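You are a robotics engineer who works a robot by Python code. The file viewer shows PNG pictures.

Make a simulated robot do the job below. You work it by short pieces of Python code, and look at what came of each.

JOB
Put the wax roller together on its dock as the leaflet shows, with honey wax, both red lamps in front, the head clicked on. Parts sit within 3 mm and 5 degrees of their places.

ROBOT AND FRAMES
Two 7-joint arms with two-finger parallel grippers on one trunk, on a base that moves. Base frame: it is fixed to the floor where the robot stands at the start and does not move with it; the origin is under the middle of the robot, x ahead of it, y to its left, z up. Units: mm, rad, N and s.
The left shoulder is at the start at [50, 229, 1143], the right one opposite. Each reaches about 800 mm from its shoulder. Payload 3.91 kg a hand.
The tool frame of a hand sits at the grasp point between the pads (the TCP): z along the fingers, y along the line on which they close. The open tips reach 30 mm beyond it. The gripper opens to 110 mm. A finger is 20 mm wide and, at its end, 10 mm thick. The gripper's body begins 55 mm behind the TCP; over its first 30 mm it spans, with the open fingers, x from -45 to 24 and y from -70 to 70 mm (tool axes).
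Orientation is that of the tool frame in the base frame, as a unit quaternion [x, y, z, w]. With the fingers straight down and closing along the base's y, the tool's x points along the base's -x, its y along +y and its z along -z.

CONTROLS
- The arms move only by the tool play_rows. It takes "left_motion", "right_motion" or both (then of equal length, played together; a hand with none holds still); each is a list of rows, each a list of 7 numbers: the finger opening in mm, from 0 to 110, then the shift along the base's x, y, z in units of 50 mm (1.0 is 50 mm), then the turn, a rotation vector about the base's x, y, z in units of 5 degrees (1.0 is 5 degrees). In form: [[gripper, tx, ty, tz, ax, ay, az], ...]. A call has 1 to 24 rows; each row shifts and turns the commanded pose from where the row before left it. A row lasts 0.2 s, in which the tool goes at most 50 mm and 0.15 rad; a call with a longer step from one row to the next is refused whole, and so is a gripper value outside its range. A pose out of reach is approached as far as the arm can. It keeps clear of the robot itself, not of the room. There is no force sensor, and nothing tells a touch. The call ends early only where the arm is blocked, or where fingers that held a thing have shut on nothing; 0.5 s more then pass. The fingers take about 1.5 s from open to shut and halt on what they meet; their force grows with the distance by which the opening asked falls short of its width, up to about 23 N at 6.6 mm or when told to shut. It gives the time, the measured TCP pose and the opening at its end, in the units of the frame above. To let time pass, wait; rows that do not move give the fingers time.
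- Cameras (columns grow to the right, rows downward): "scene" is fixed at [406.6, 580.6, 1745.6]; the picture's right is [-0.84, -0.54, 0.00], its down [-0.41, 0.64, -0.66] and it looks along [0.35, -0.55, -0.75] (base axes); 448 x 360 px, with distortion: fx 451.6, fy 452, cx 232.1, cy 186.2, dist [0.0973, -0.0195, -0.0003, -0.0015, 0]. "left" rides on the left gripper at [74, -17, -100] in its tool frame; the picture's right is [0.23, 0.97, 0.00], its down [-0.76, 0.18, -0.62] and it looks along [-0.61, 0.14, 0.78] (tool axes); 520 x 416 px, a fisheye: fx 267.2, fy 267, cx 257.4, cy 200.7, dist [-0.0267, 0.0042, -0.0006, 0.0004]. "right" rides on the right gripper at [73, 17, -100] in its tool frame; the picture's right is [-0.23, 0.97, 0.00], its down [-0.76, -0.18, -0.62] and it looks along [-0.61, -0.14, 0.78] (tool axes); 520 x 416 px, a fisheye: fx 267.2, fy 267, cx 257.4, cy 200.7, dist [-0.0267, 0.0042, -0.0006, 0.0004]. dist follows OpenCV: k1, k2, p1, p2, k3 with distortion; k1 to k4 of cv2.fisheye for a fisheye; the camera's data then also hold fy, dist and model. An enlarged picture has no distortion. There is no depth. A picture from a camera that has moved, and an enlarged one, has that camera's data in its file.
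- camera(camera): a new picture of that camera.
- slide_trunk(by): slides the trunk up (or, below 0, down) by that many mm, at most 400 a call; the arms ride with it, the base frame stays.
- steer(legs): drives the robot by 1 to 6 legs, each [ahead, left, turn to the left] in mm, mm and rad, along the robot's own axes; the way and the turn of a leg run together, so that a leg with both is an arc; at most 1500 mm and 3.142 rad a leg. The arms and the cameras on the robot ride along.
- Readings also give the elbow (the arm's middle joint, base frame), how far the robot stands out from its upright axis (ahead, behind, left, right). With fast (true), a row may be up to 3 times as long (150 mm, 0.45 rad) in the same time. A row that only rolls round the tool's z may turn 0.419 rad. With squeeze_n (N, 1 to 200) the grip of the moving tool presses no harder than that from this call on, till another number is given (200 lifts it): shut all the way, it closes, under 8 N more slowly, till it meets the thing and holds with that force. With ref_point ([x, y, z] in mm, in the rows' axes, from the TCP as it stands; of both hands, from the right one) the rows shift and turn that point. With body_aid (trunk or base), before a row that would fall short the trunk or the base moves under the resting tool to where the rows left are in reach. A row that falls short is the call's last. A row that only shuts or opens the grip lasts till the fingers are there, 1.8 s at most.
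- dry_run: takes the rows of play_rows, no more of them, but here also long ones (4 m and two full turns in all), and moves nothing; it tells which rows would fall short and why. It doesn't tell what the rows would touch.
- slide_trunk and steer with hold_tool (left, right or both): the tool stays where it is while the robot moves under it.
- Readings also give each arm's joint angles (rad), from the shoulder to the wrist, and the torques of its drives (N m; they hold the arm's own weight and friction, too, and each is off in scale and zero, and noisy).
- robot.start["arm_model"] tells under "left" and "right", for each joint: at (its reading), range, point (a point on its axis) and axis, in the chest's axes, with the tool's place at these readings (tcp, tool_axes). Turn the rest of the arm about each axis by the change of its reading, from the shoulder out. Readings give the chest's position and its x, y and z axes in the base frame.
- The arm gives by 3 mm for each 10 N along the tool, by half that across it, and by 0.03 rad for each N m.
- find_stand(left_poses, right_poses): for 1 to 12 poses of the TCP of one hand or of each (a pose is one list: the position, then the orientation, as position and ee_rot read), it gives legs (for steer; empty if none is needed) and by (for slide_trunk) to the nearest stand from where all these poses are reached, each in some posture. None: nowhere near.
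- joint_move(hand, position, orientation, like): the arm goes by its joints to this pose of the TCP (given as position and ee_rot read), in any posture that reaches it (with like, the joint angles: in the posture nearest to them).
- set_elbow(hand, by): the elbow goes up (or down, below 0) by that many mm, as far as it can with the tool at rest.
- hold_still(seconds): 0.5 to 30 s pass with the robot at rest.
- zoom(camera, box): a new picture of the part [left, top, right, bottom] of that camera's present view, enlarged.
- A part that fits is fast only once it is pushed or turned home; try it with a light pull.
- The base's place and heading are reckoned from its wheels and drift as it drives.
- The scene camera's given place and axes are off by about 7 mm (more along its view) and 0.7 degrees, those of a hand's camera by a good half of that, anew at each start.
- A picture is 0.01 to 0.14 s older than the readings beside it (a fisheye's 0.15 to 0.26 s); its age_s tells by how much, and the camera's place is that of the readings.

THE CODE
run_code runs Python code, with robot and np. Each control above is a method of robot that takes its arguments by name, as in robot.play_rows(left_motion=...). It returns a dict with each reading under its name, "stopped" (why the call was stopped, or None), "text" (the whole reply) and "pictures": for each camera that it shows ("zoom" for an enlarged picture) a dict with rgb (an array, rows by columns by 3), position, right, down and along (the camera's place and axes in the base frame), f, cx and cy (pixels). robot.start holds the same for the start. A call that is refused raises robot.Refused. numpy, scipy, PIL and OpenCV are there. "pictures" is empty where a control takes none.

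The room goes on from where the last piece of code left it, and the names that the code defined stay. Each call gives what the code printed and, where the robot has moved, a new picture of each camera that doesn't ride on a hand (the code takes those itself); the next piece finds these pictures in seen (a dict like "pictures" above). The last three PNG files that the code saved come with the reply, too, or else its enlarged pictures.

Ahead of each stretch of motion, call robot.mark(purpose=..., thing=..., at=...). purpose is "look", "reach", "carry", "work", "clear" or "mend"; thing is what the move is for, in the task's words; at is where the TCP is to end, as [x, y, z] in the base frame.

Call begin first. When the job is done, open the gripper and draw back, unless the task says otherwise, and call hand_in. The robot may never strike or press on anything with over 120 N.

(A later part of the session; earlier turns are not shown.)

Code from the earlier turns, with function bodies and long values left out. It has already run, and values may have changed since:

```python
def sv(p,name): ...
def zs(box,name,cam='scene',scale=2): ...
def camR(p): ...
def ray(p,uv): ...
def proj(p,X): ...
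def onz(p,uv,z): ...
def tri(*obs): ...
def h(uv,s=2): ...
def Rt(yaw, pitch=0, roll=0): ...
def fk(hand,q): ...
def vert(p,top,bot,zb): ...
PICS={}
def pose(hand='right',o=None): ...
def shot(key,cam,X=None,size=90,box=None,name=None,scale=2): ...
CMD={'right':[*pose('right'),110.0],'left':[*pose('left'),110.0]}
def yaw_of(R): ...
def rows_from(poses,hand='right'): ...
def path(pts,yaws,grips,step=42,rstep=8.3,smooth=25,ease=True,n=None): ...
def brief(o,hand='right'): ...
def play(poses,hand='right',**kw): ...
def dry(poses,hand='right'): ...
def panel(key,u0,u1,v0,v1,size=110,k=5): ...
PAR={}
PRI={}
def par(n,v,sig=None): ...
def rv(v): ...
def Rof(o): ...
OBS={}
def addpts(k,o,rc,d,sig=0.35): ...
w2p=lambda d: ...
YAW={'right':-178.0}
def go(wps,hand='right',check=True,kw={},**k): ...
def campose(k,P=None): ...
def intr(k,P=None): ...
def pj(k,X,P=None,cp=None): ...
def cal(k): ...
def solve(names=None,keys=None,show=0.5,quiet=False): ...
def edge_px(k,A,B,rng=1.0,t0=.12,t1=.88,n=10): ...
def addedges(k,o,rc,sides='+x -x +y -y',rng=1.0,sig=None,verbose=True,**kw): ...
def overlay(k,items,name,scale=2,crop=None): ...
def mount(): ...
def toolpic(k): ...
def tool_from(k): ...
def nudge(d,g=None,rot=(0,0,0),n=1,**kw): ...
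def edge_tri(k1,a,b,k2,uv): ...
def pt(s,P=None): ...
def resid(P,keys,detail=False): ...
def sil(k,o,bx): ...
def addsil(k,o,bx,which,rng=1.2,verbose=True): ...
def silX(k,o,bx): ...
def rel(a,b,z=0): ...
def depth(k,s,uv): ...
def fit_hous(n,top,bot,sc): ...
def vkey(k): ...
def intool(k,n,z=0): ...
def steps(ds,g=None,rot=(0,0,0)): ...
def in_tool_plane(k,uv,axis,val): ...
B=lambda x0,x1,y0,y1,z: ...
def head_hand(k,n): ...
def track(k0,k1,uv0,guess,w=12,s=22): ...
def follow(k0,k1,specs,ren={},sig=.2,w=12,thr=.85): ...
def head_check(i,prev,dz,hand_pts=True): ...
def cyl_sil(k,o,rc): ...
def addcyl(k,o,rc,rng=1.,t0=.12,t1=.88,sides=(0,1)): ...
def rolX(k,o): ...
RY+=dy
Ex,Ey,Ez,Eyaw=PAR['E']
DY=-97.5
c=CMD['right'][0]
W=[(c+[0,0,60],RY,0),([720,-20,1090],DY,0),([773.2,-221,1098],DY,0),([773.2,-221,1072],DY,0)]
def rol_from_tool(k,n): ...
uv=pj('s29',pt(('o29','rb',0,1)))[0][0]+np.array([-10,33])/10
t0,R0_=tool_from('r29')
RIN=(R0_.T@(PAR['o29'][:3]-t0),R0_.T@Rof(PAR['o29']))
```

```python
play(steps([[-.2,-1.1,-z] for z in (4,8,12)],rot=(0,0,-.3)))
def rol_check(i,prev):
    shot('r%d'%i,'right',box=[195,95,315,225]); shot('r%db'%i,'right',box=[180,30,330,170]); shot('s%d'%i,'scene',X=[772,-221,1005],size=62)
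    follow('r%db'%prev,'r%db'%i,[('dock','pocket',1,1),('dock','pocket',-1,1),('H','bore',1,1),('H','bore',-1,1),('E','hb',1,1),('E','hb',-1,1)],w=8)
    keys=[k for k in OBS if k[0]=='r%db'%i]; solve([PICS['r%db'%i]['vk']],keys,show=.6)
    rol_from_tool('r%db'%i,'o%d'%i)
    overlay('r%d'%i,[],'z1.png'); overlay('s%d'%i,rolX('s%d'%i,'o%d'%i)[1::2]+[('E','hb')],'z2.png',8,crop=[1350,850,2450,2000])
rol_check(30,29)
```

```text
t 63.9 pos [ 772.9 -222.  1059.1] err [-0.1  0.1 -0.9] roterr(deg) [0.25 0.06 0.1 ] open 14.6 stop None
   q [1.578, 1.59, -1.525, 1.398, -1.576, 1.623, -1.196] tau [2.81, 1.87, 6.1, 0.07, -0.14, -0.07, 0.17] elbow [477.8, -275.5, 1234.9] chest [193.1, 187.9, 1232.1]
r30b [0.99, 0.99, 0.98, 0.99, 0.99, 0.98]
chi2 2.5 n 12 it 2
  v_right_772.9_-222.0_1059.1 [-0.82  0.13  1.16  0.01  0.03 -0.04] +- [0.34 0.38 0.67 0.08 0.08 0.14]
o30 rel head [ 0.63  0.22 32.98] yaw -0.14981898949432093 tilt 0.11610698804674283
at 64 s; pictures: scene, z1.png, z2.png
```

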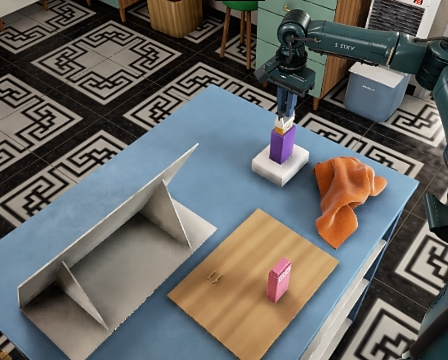

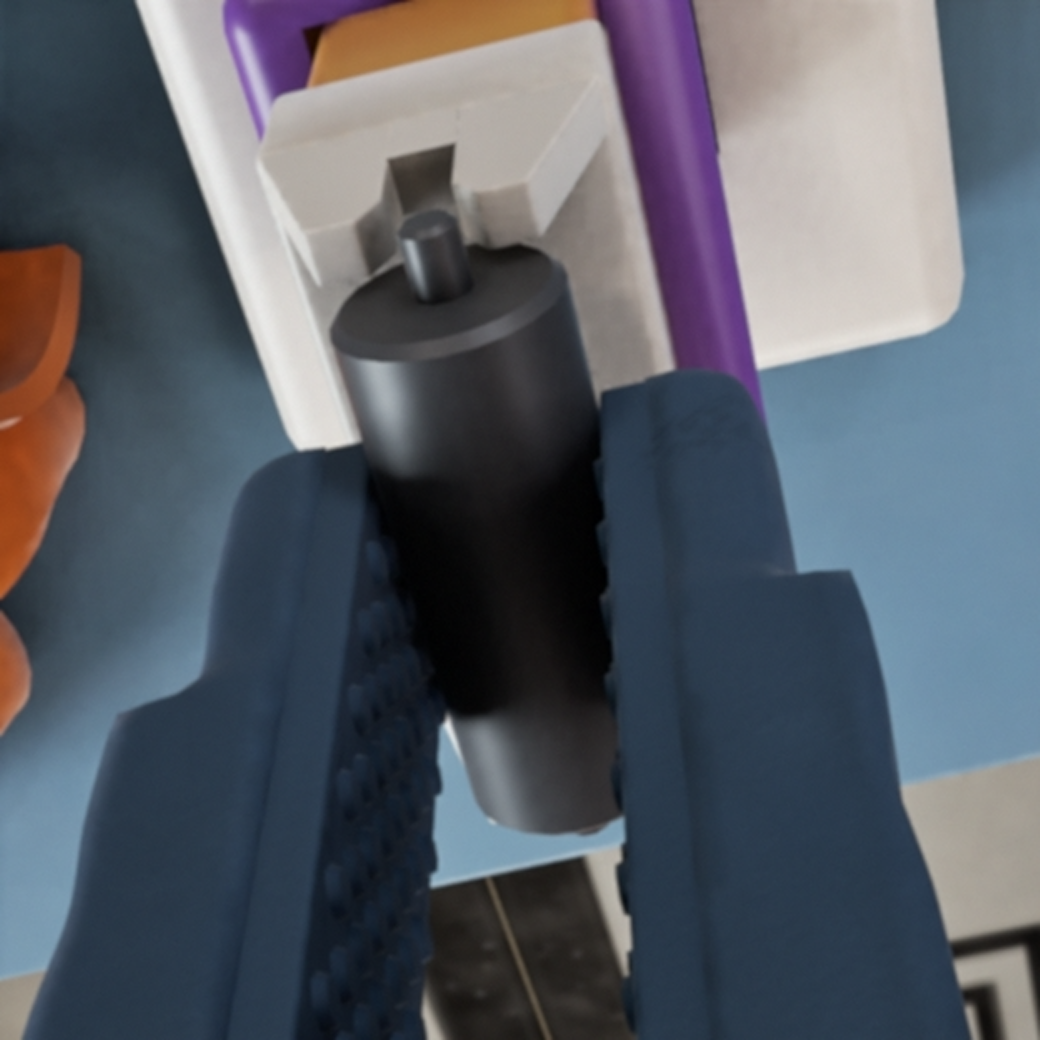

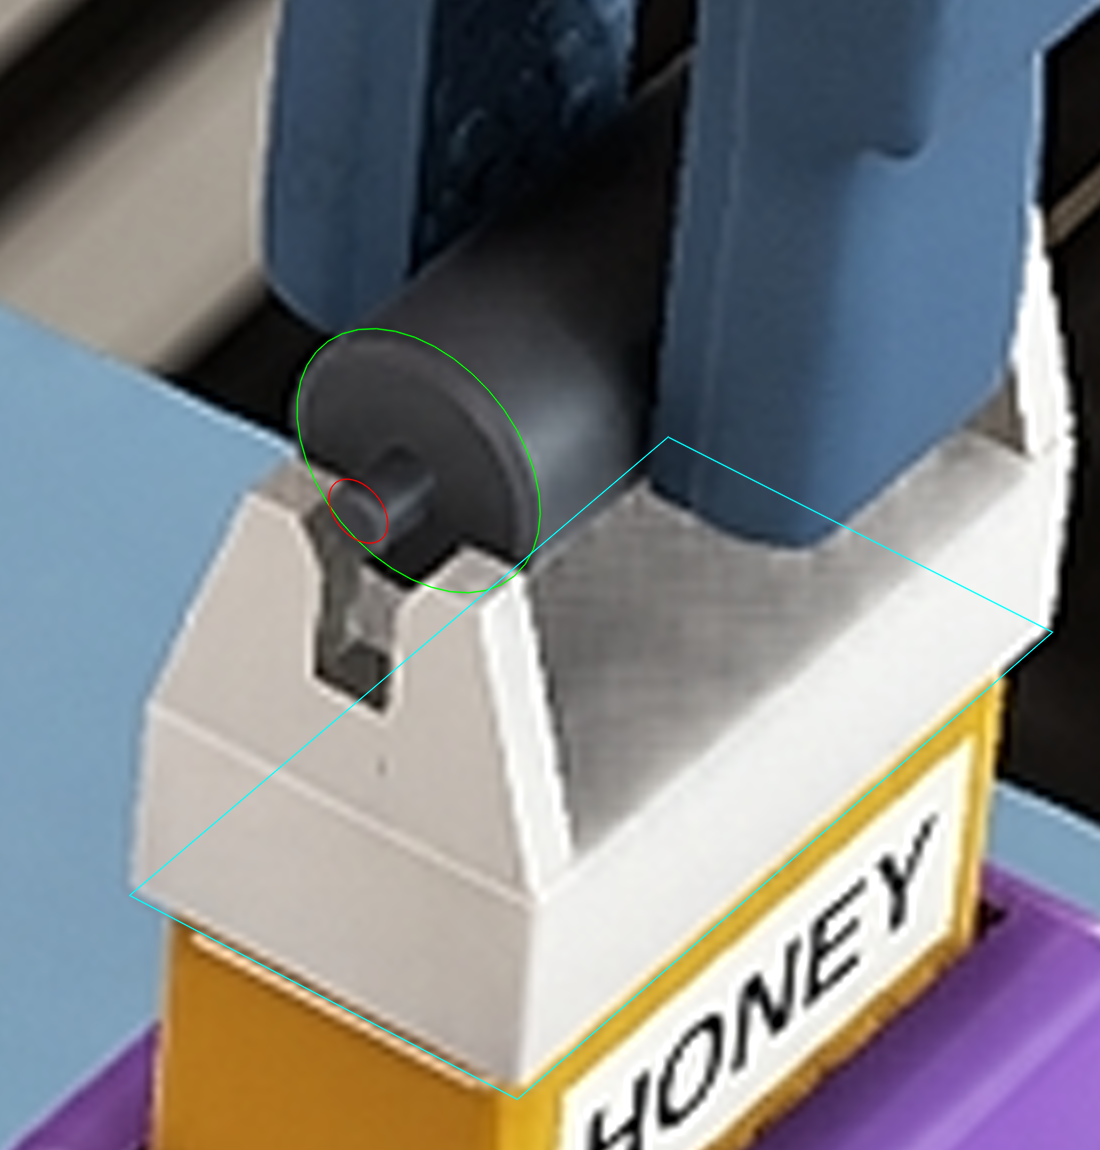

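```python
play(steps([[-.6,-.1,-z] for z in (2,5,8,10.5,12.5)]))
rol_check(31,30)
```

```text
t 65.3 pos [ 771.6 -221.5 1049.2] err [-0.8  0.7  1.7] roterr(deg) [ 0.06 -0.25 -0.07] open 14.6 stop None
   q [1.557, 1.597, -1.536, 1.408, -1.571, 1.587, -1.192] tau [0.52, 1.24, 3.46, 0.21, 0.03, -0.04, 0.21] elbow [474.2, -273.8, 1232.1] chest [192.5, 188.4, 1232.2]
r31b [0.99, 0.99, 0.95, 0.95, 0.99, 0.98]
chi2 4.5 n 12 it 2
  v_right_771.6_-221.5_1049.2 [ 0.86 -0.18 -0.08 -0.04  0.23  0.04] +- [0.34 0.39 0.65 0.08 0.08 0.14]
o31 rel head [-0.77  0.92 24.1 ] yaw -0.0797837165393025 tilt -0.010657786127402565
at 65 s; pictures: scene, z1.png, z2.png
```

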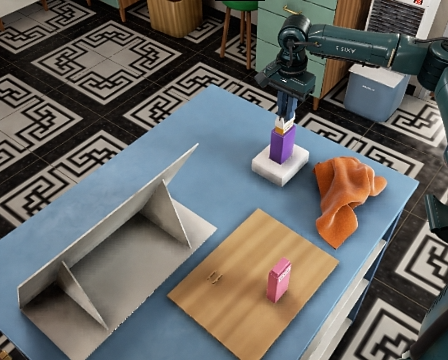

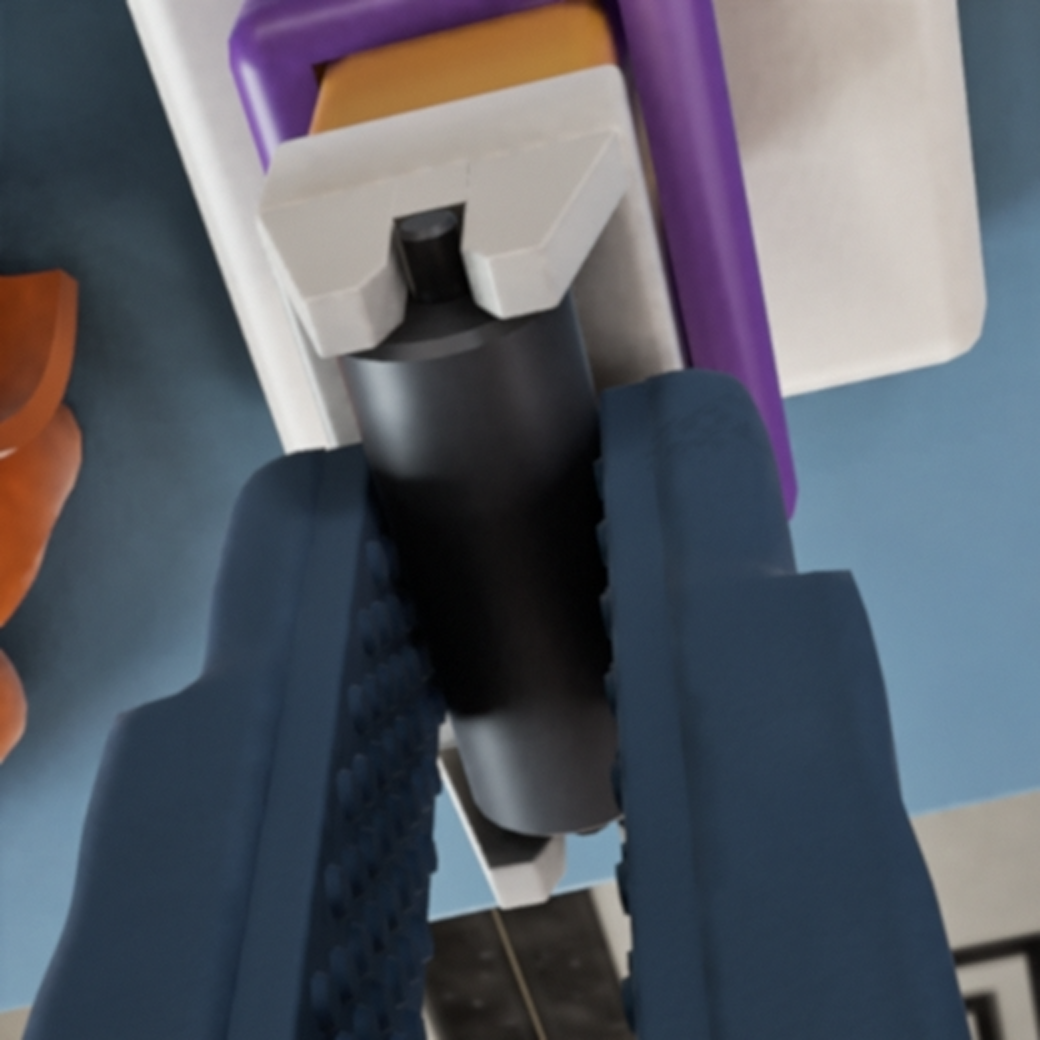

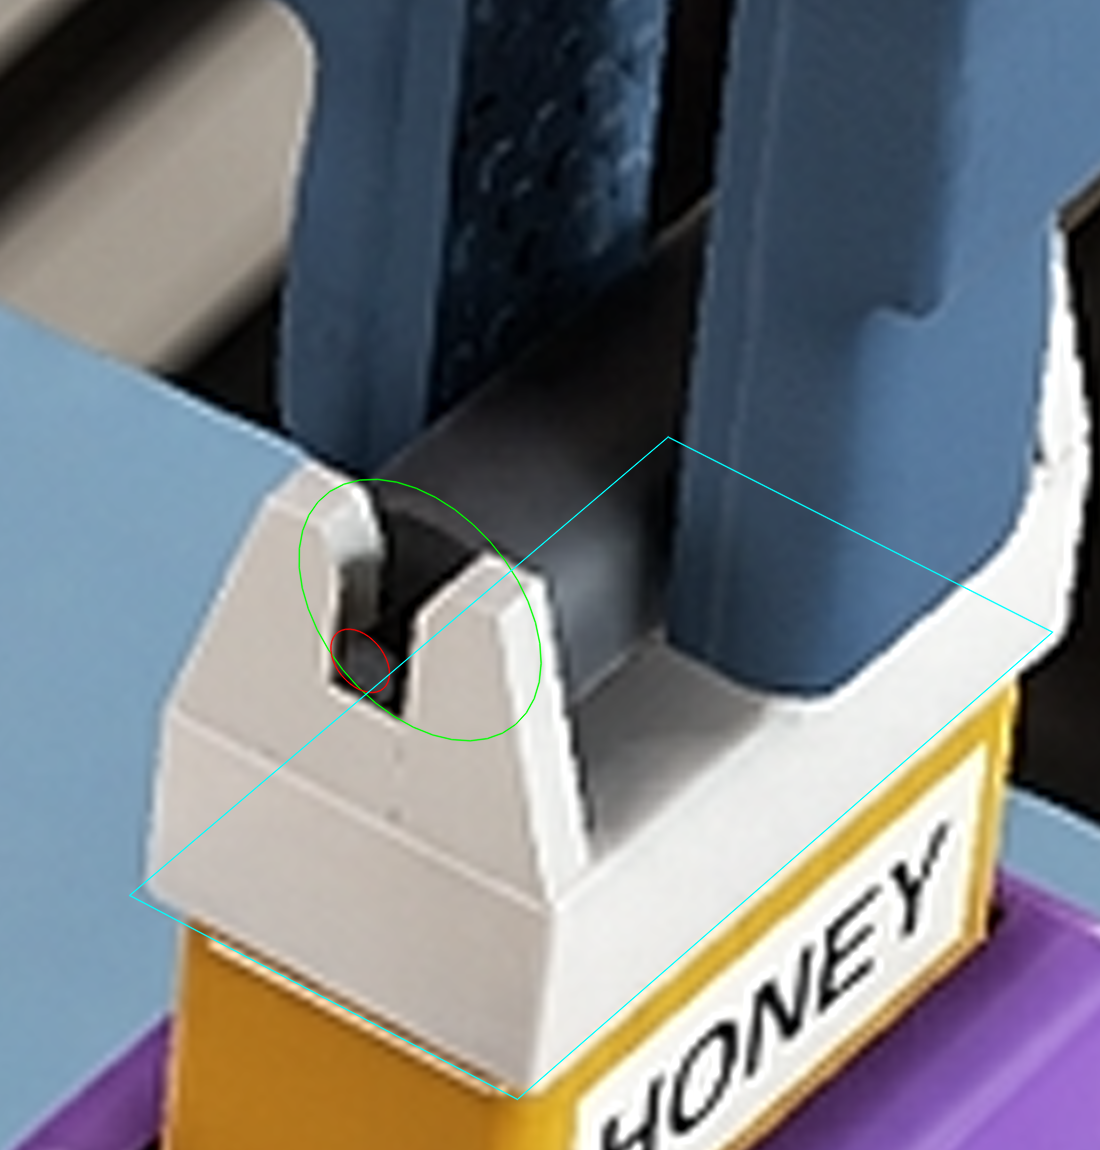

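```python
robot.mark(purpose='clear',thing='assembled wax roller',at=[690,-255,1165])
play(steps([[0.3,0,1.5]],24)+steps([[0.3,0,3]],34)+steps([[0.3,0,14]],46)+steps([[0.3,0,38]],60)+steps([[0.3,0,60]],72))
shot('r32','right',X=[772,-222,990],size=130,name='z1.png')
shot('s32','scene',X=[772,-221,945],size=85,name='z2.png')
```

```text
t 66.7 pos [ 770.1 -221.7 1107.3] err [-2.6  0.5 -0.2] roterr(deg) [ 0.06 -0.25 -0.07] open 72.1 stop None
   q [1.625, 1.58, -1.417, 1.395, -1.607, 1.772, -1.19] tau [2.83, 0.37, 5.84, -0.39, -0.17, -0.07, 0.15] elbow [478.8, -273.7, 1238.5] chest [193.1, 188.0, 1232.1]
at 67 s; pictures: scene, z1.png, z2.png
```

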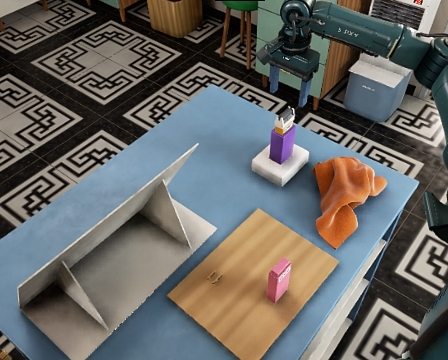

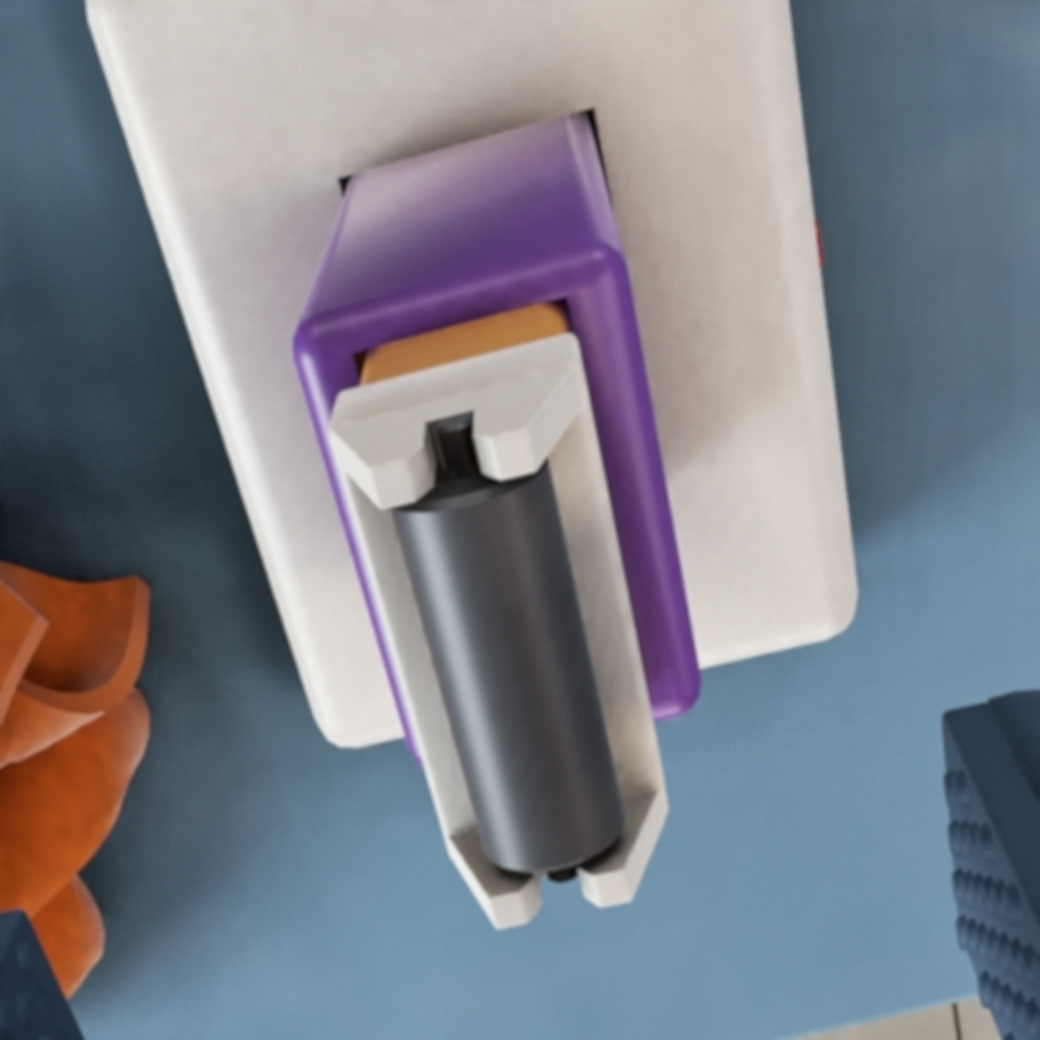

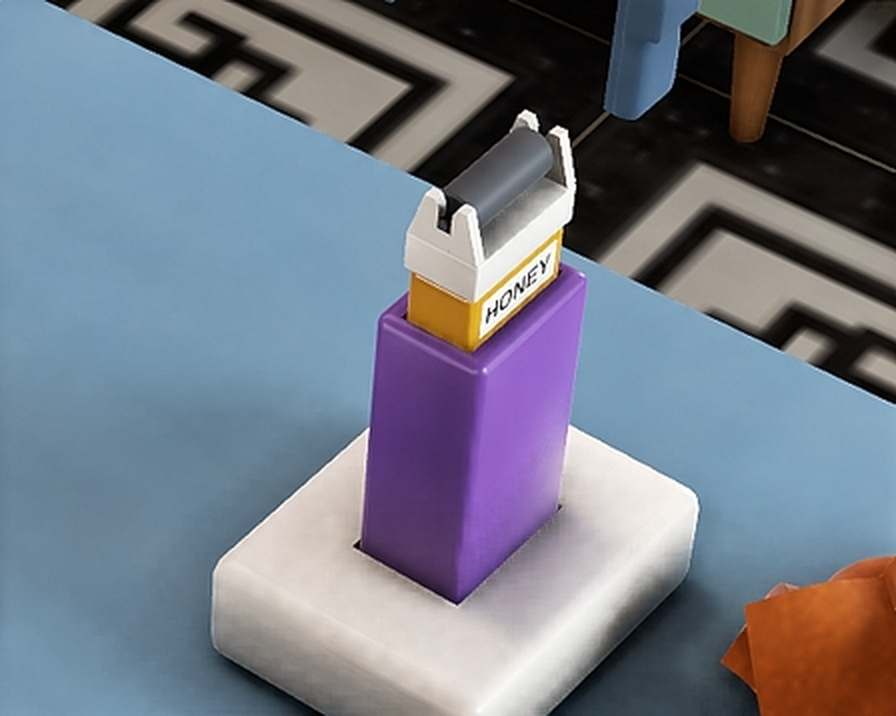

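```python
par('EF',PAR['E'],[50,50,50,20]); par('HF',PAR['H'],[50,50,50,20]); par('OF',np.r_[PAR['E'][:3]+[0,0,23],-7.5,0,0],[20,20,20,10,10,.01])
addpts('r32','dock','pocket',{(-1,1):(338,179),(1,1):(595,107)},.25)
addpts('r32','HF','bore',{(-1,1):(352,354),(1,1):(567,298)},.25)
addpts('r32','EF','hb',{(-1,1):(338,392),(1,1):(577,332)},.25)
addpts('r32','EF','eo',{(-1,1):(370,467),(1,1):(526,428),(1,-1):(632,901),(-1,-1):(495,929)},.25)
addpts('r32','EF','slot',{(-1,1):(426,422),(1,1):(474,410)},.25)
addpts('s32','EF','hb',{(1,1):(404,266),(-1,1):(474,303)},.5)
addpts('r32','OF','rp',{(0,1):(450,424),(0,-1):(562,870)},.3)
names=['EF','HF','OF',vkey('r32')]; K=lambda:[k for k in OBS if k[0] in ('r32','s32')]
addsil('s32','HF','hbox','+x+y:.3:.9 -x-y:.3:.9',rng=1.5); addcyl('s32','OF','rb',1.2,.2,.7)
solve(names,K(),quiet=True,show=1.5)
addsil('r32','HF','hbox','-x+y:.35:.9 +x+z',rng=1); addcyl('r32','OF','rb',.8,.1,.8)
solve(names,K(),quiet=True,show=1)
print('heater/dock',rel('HF','dock'),PAR['HF'][3]-PAR['dock'][3]); print('head/heater',rel('EF','HF'),PAR['EF'][3]-PAR['HF'][3]); print('roller/head',rel('OF','EF'),PAR['OF'][3]-PAR['EF'][3],'tilt',PAR['OF'][4])
YAW['right']=yaw_of(CMD['right'][1])
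go([([680,-255,1160],YAW['right'],110)])
zs([0,100,448,360],'z1.png'); shot('s33','scene',X=[772,-221,945],size=85,name='z2.png')
```

```text
s32 hbox +x+y:[0.01 0.02] -x-y:[-0.1  -0.31]
s32 [array([0.63, 0.86]), array([0.73, 0.64])]
chi2 6.0 n 40 it 2
r32 hbox -x+y:[-0.42 -0.31] +x+z:[-0.16 -0.09]
r32 [array([0.1 , 0.23]), array([0.14, 0.3 ])]
chi2 9.1 n 48 it 2
heater/dock [-0.25  0.18 98.56] 0.04741108946339079
head/heater [ 0.14  0.79 20.62] -0.24591994072945944
roller/head [ 0.34  0.51 22.9 ] 0.21076751962019014 tilt 0.4145939111423987
4 rows
t 68.0 pos [ 678.5 -253.3 1160.5] err [-1.5  1.7  0.5] roterr(deg) [ 0.17  0.15 -0.07] open 109.7 stop None
   q [1.669, 1.833, -1.267, 1.648, -1.564, 1.97, -1.19] tau [0.31, 0.77, 5.89, 0.24, -0.13, -0.12, 0.11] elbow [405.8, -303.3, 1232.1] chest [193.1, 188.0, 1232.1]
at 68 s; pictures: scene, z1.png, z2.png
```

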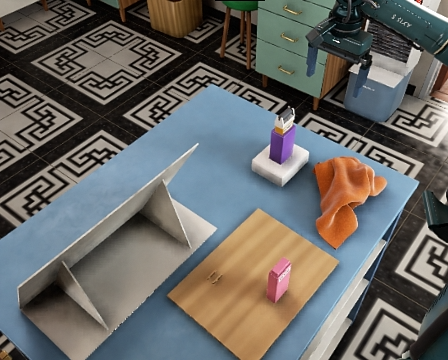

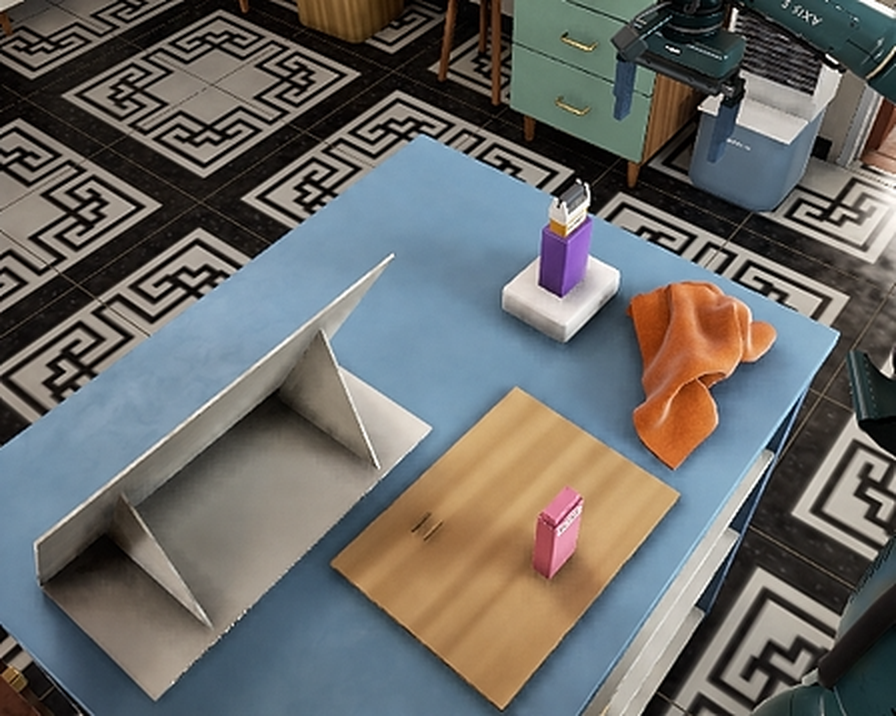

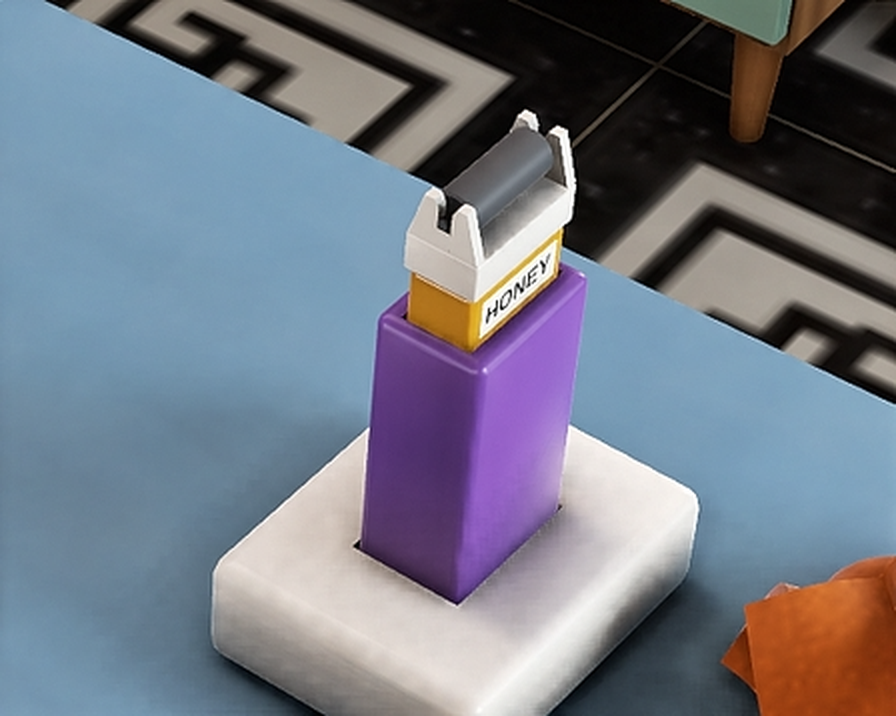

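Request:
hand_in()

```text
Handed in.
```

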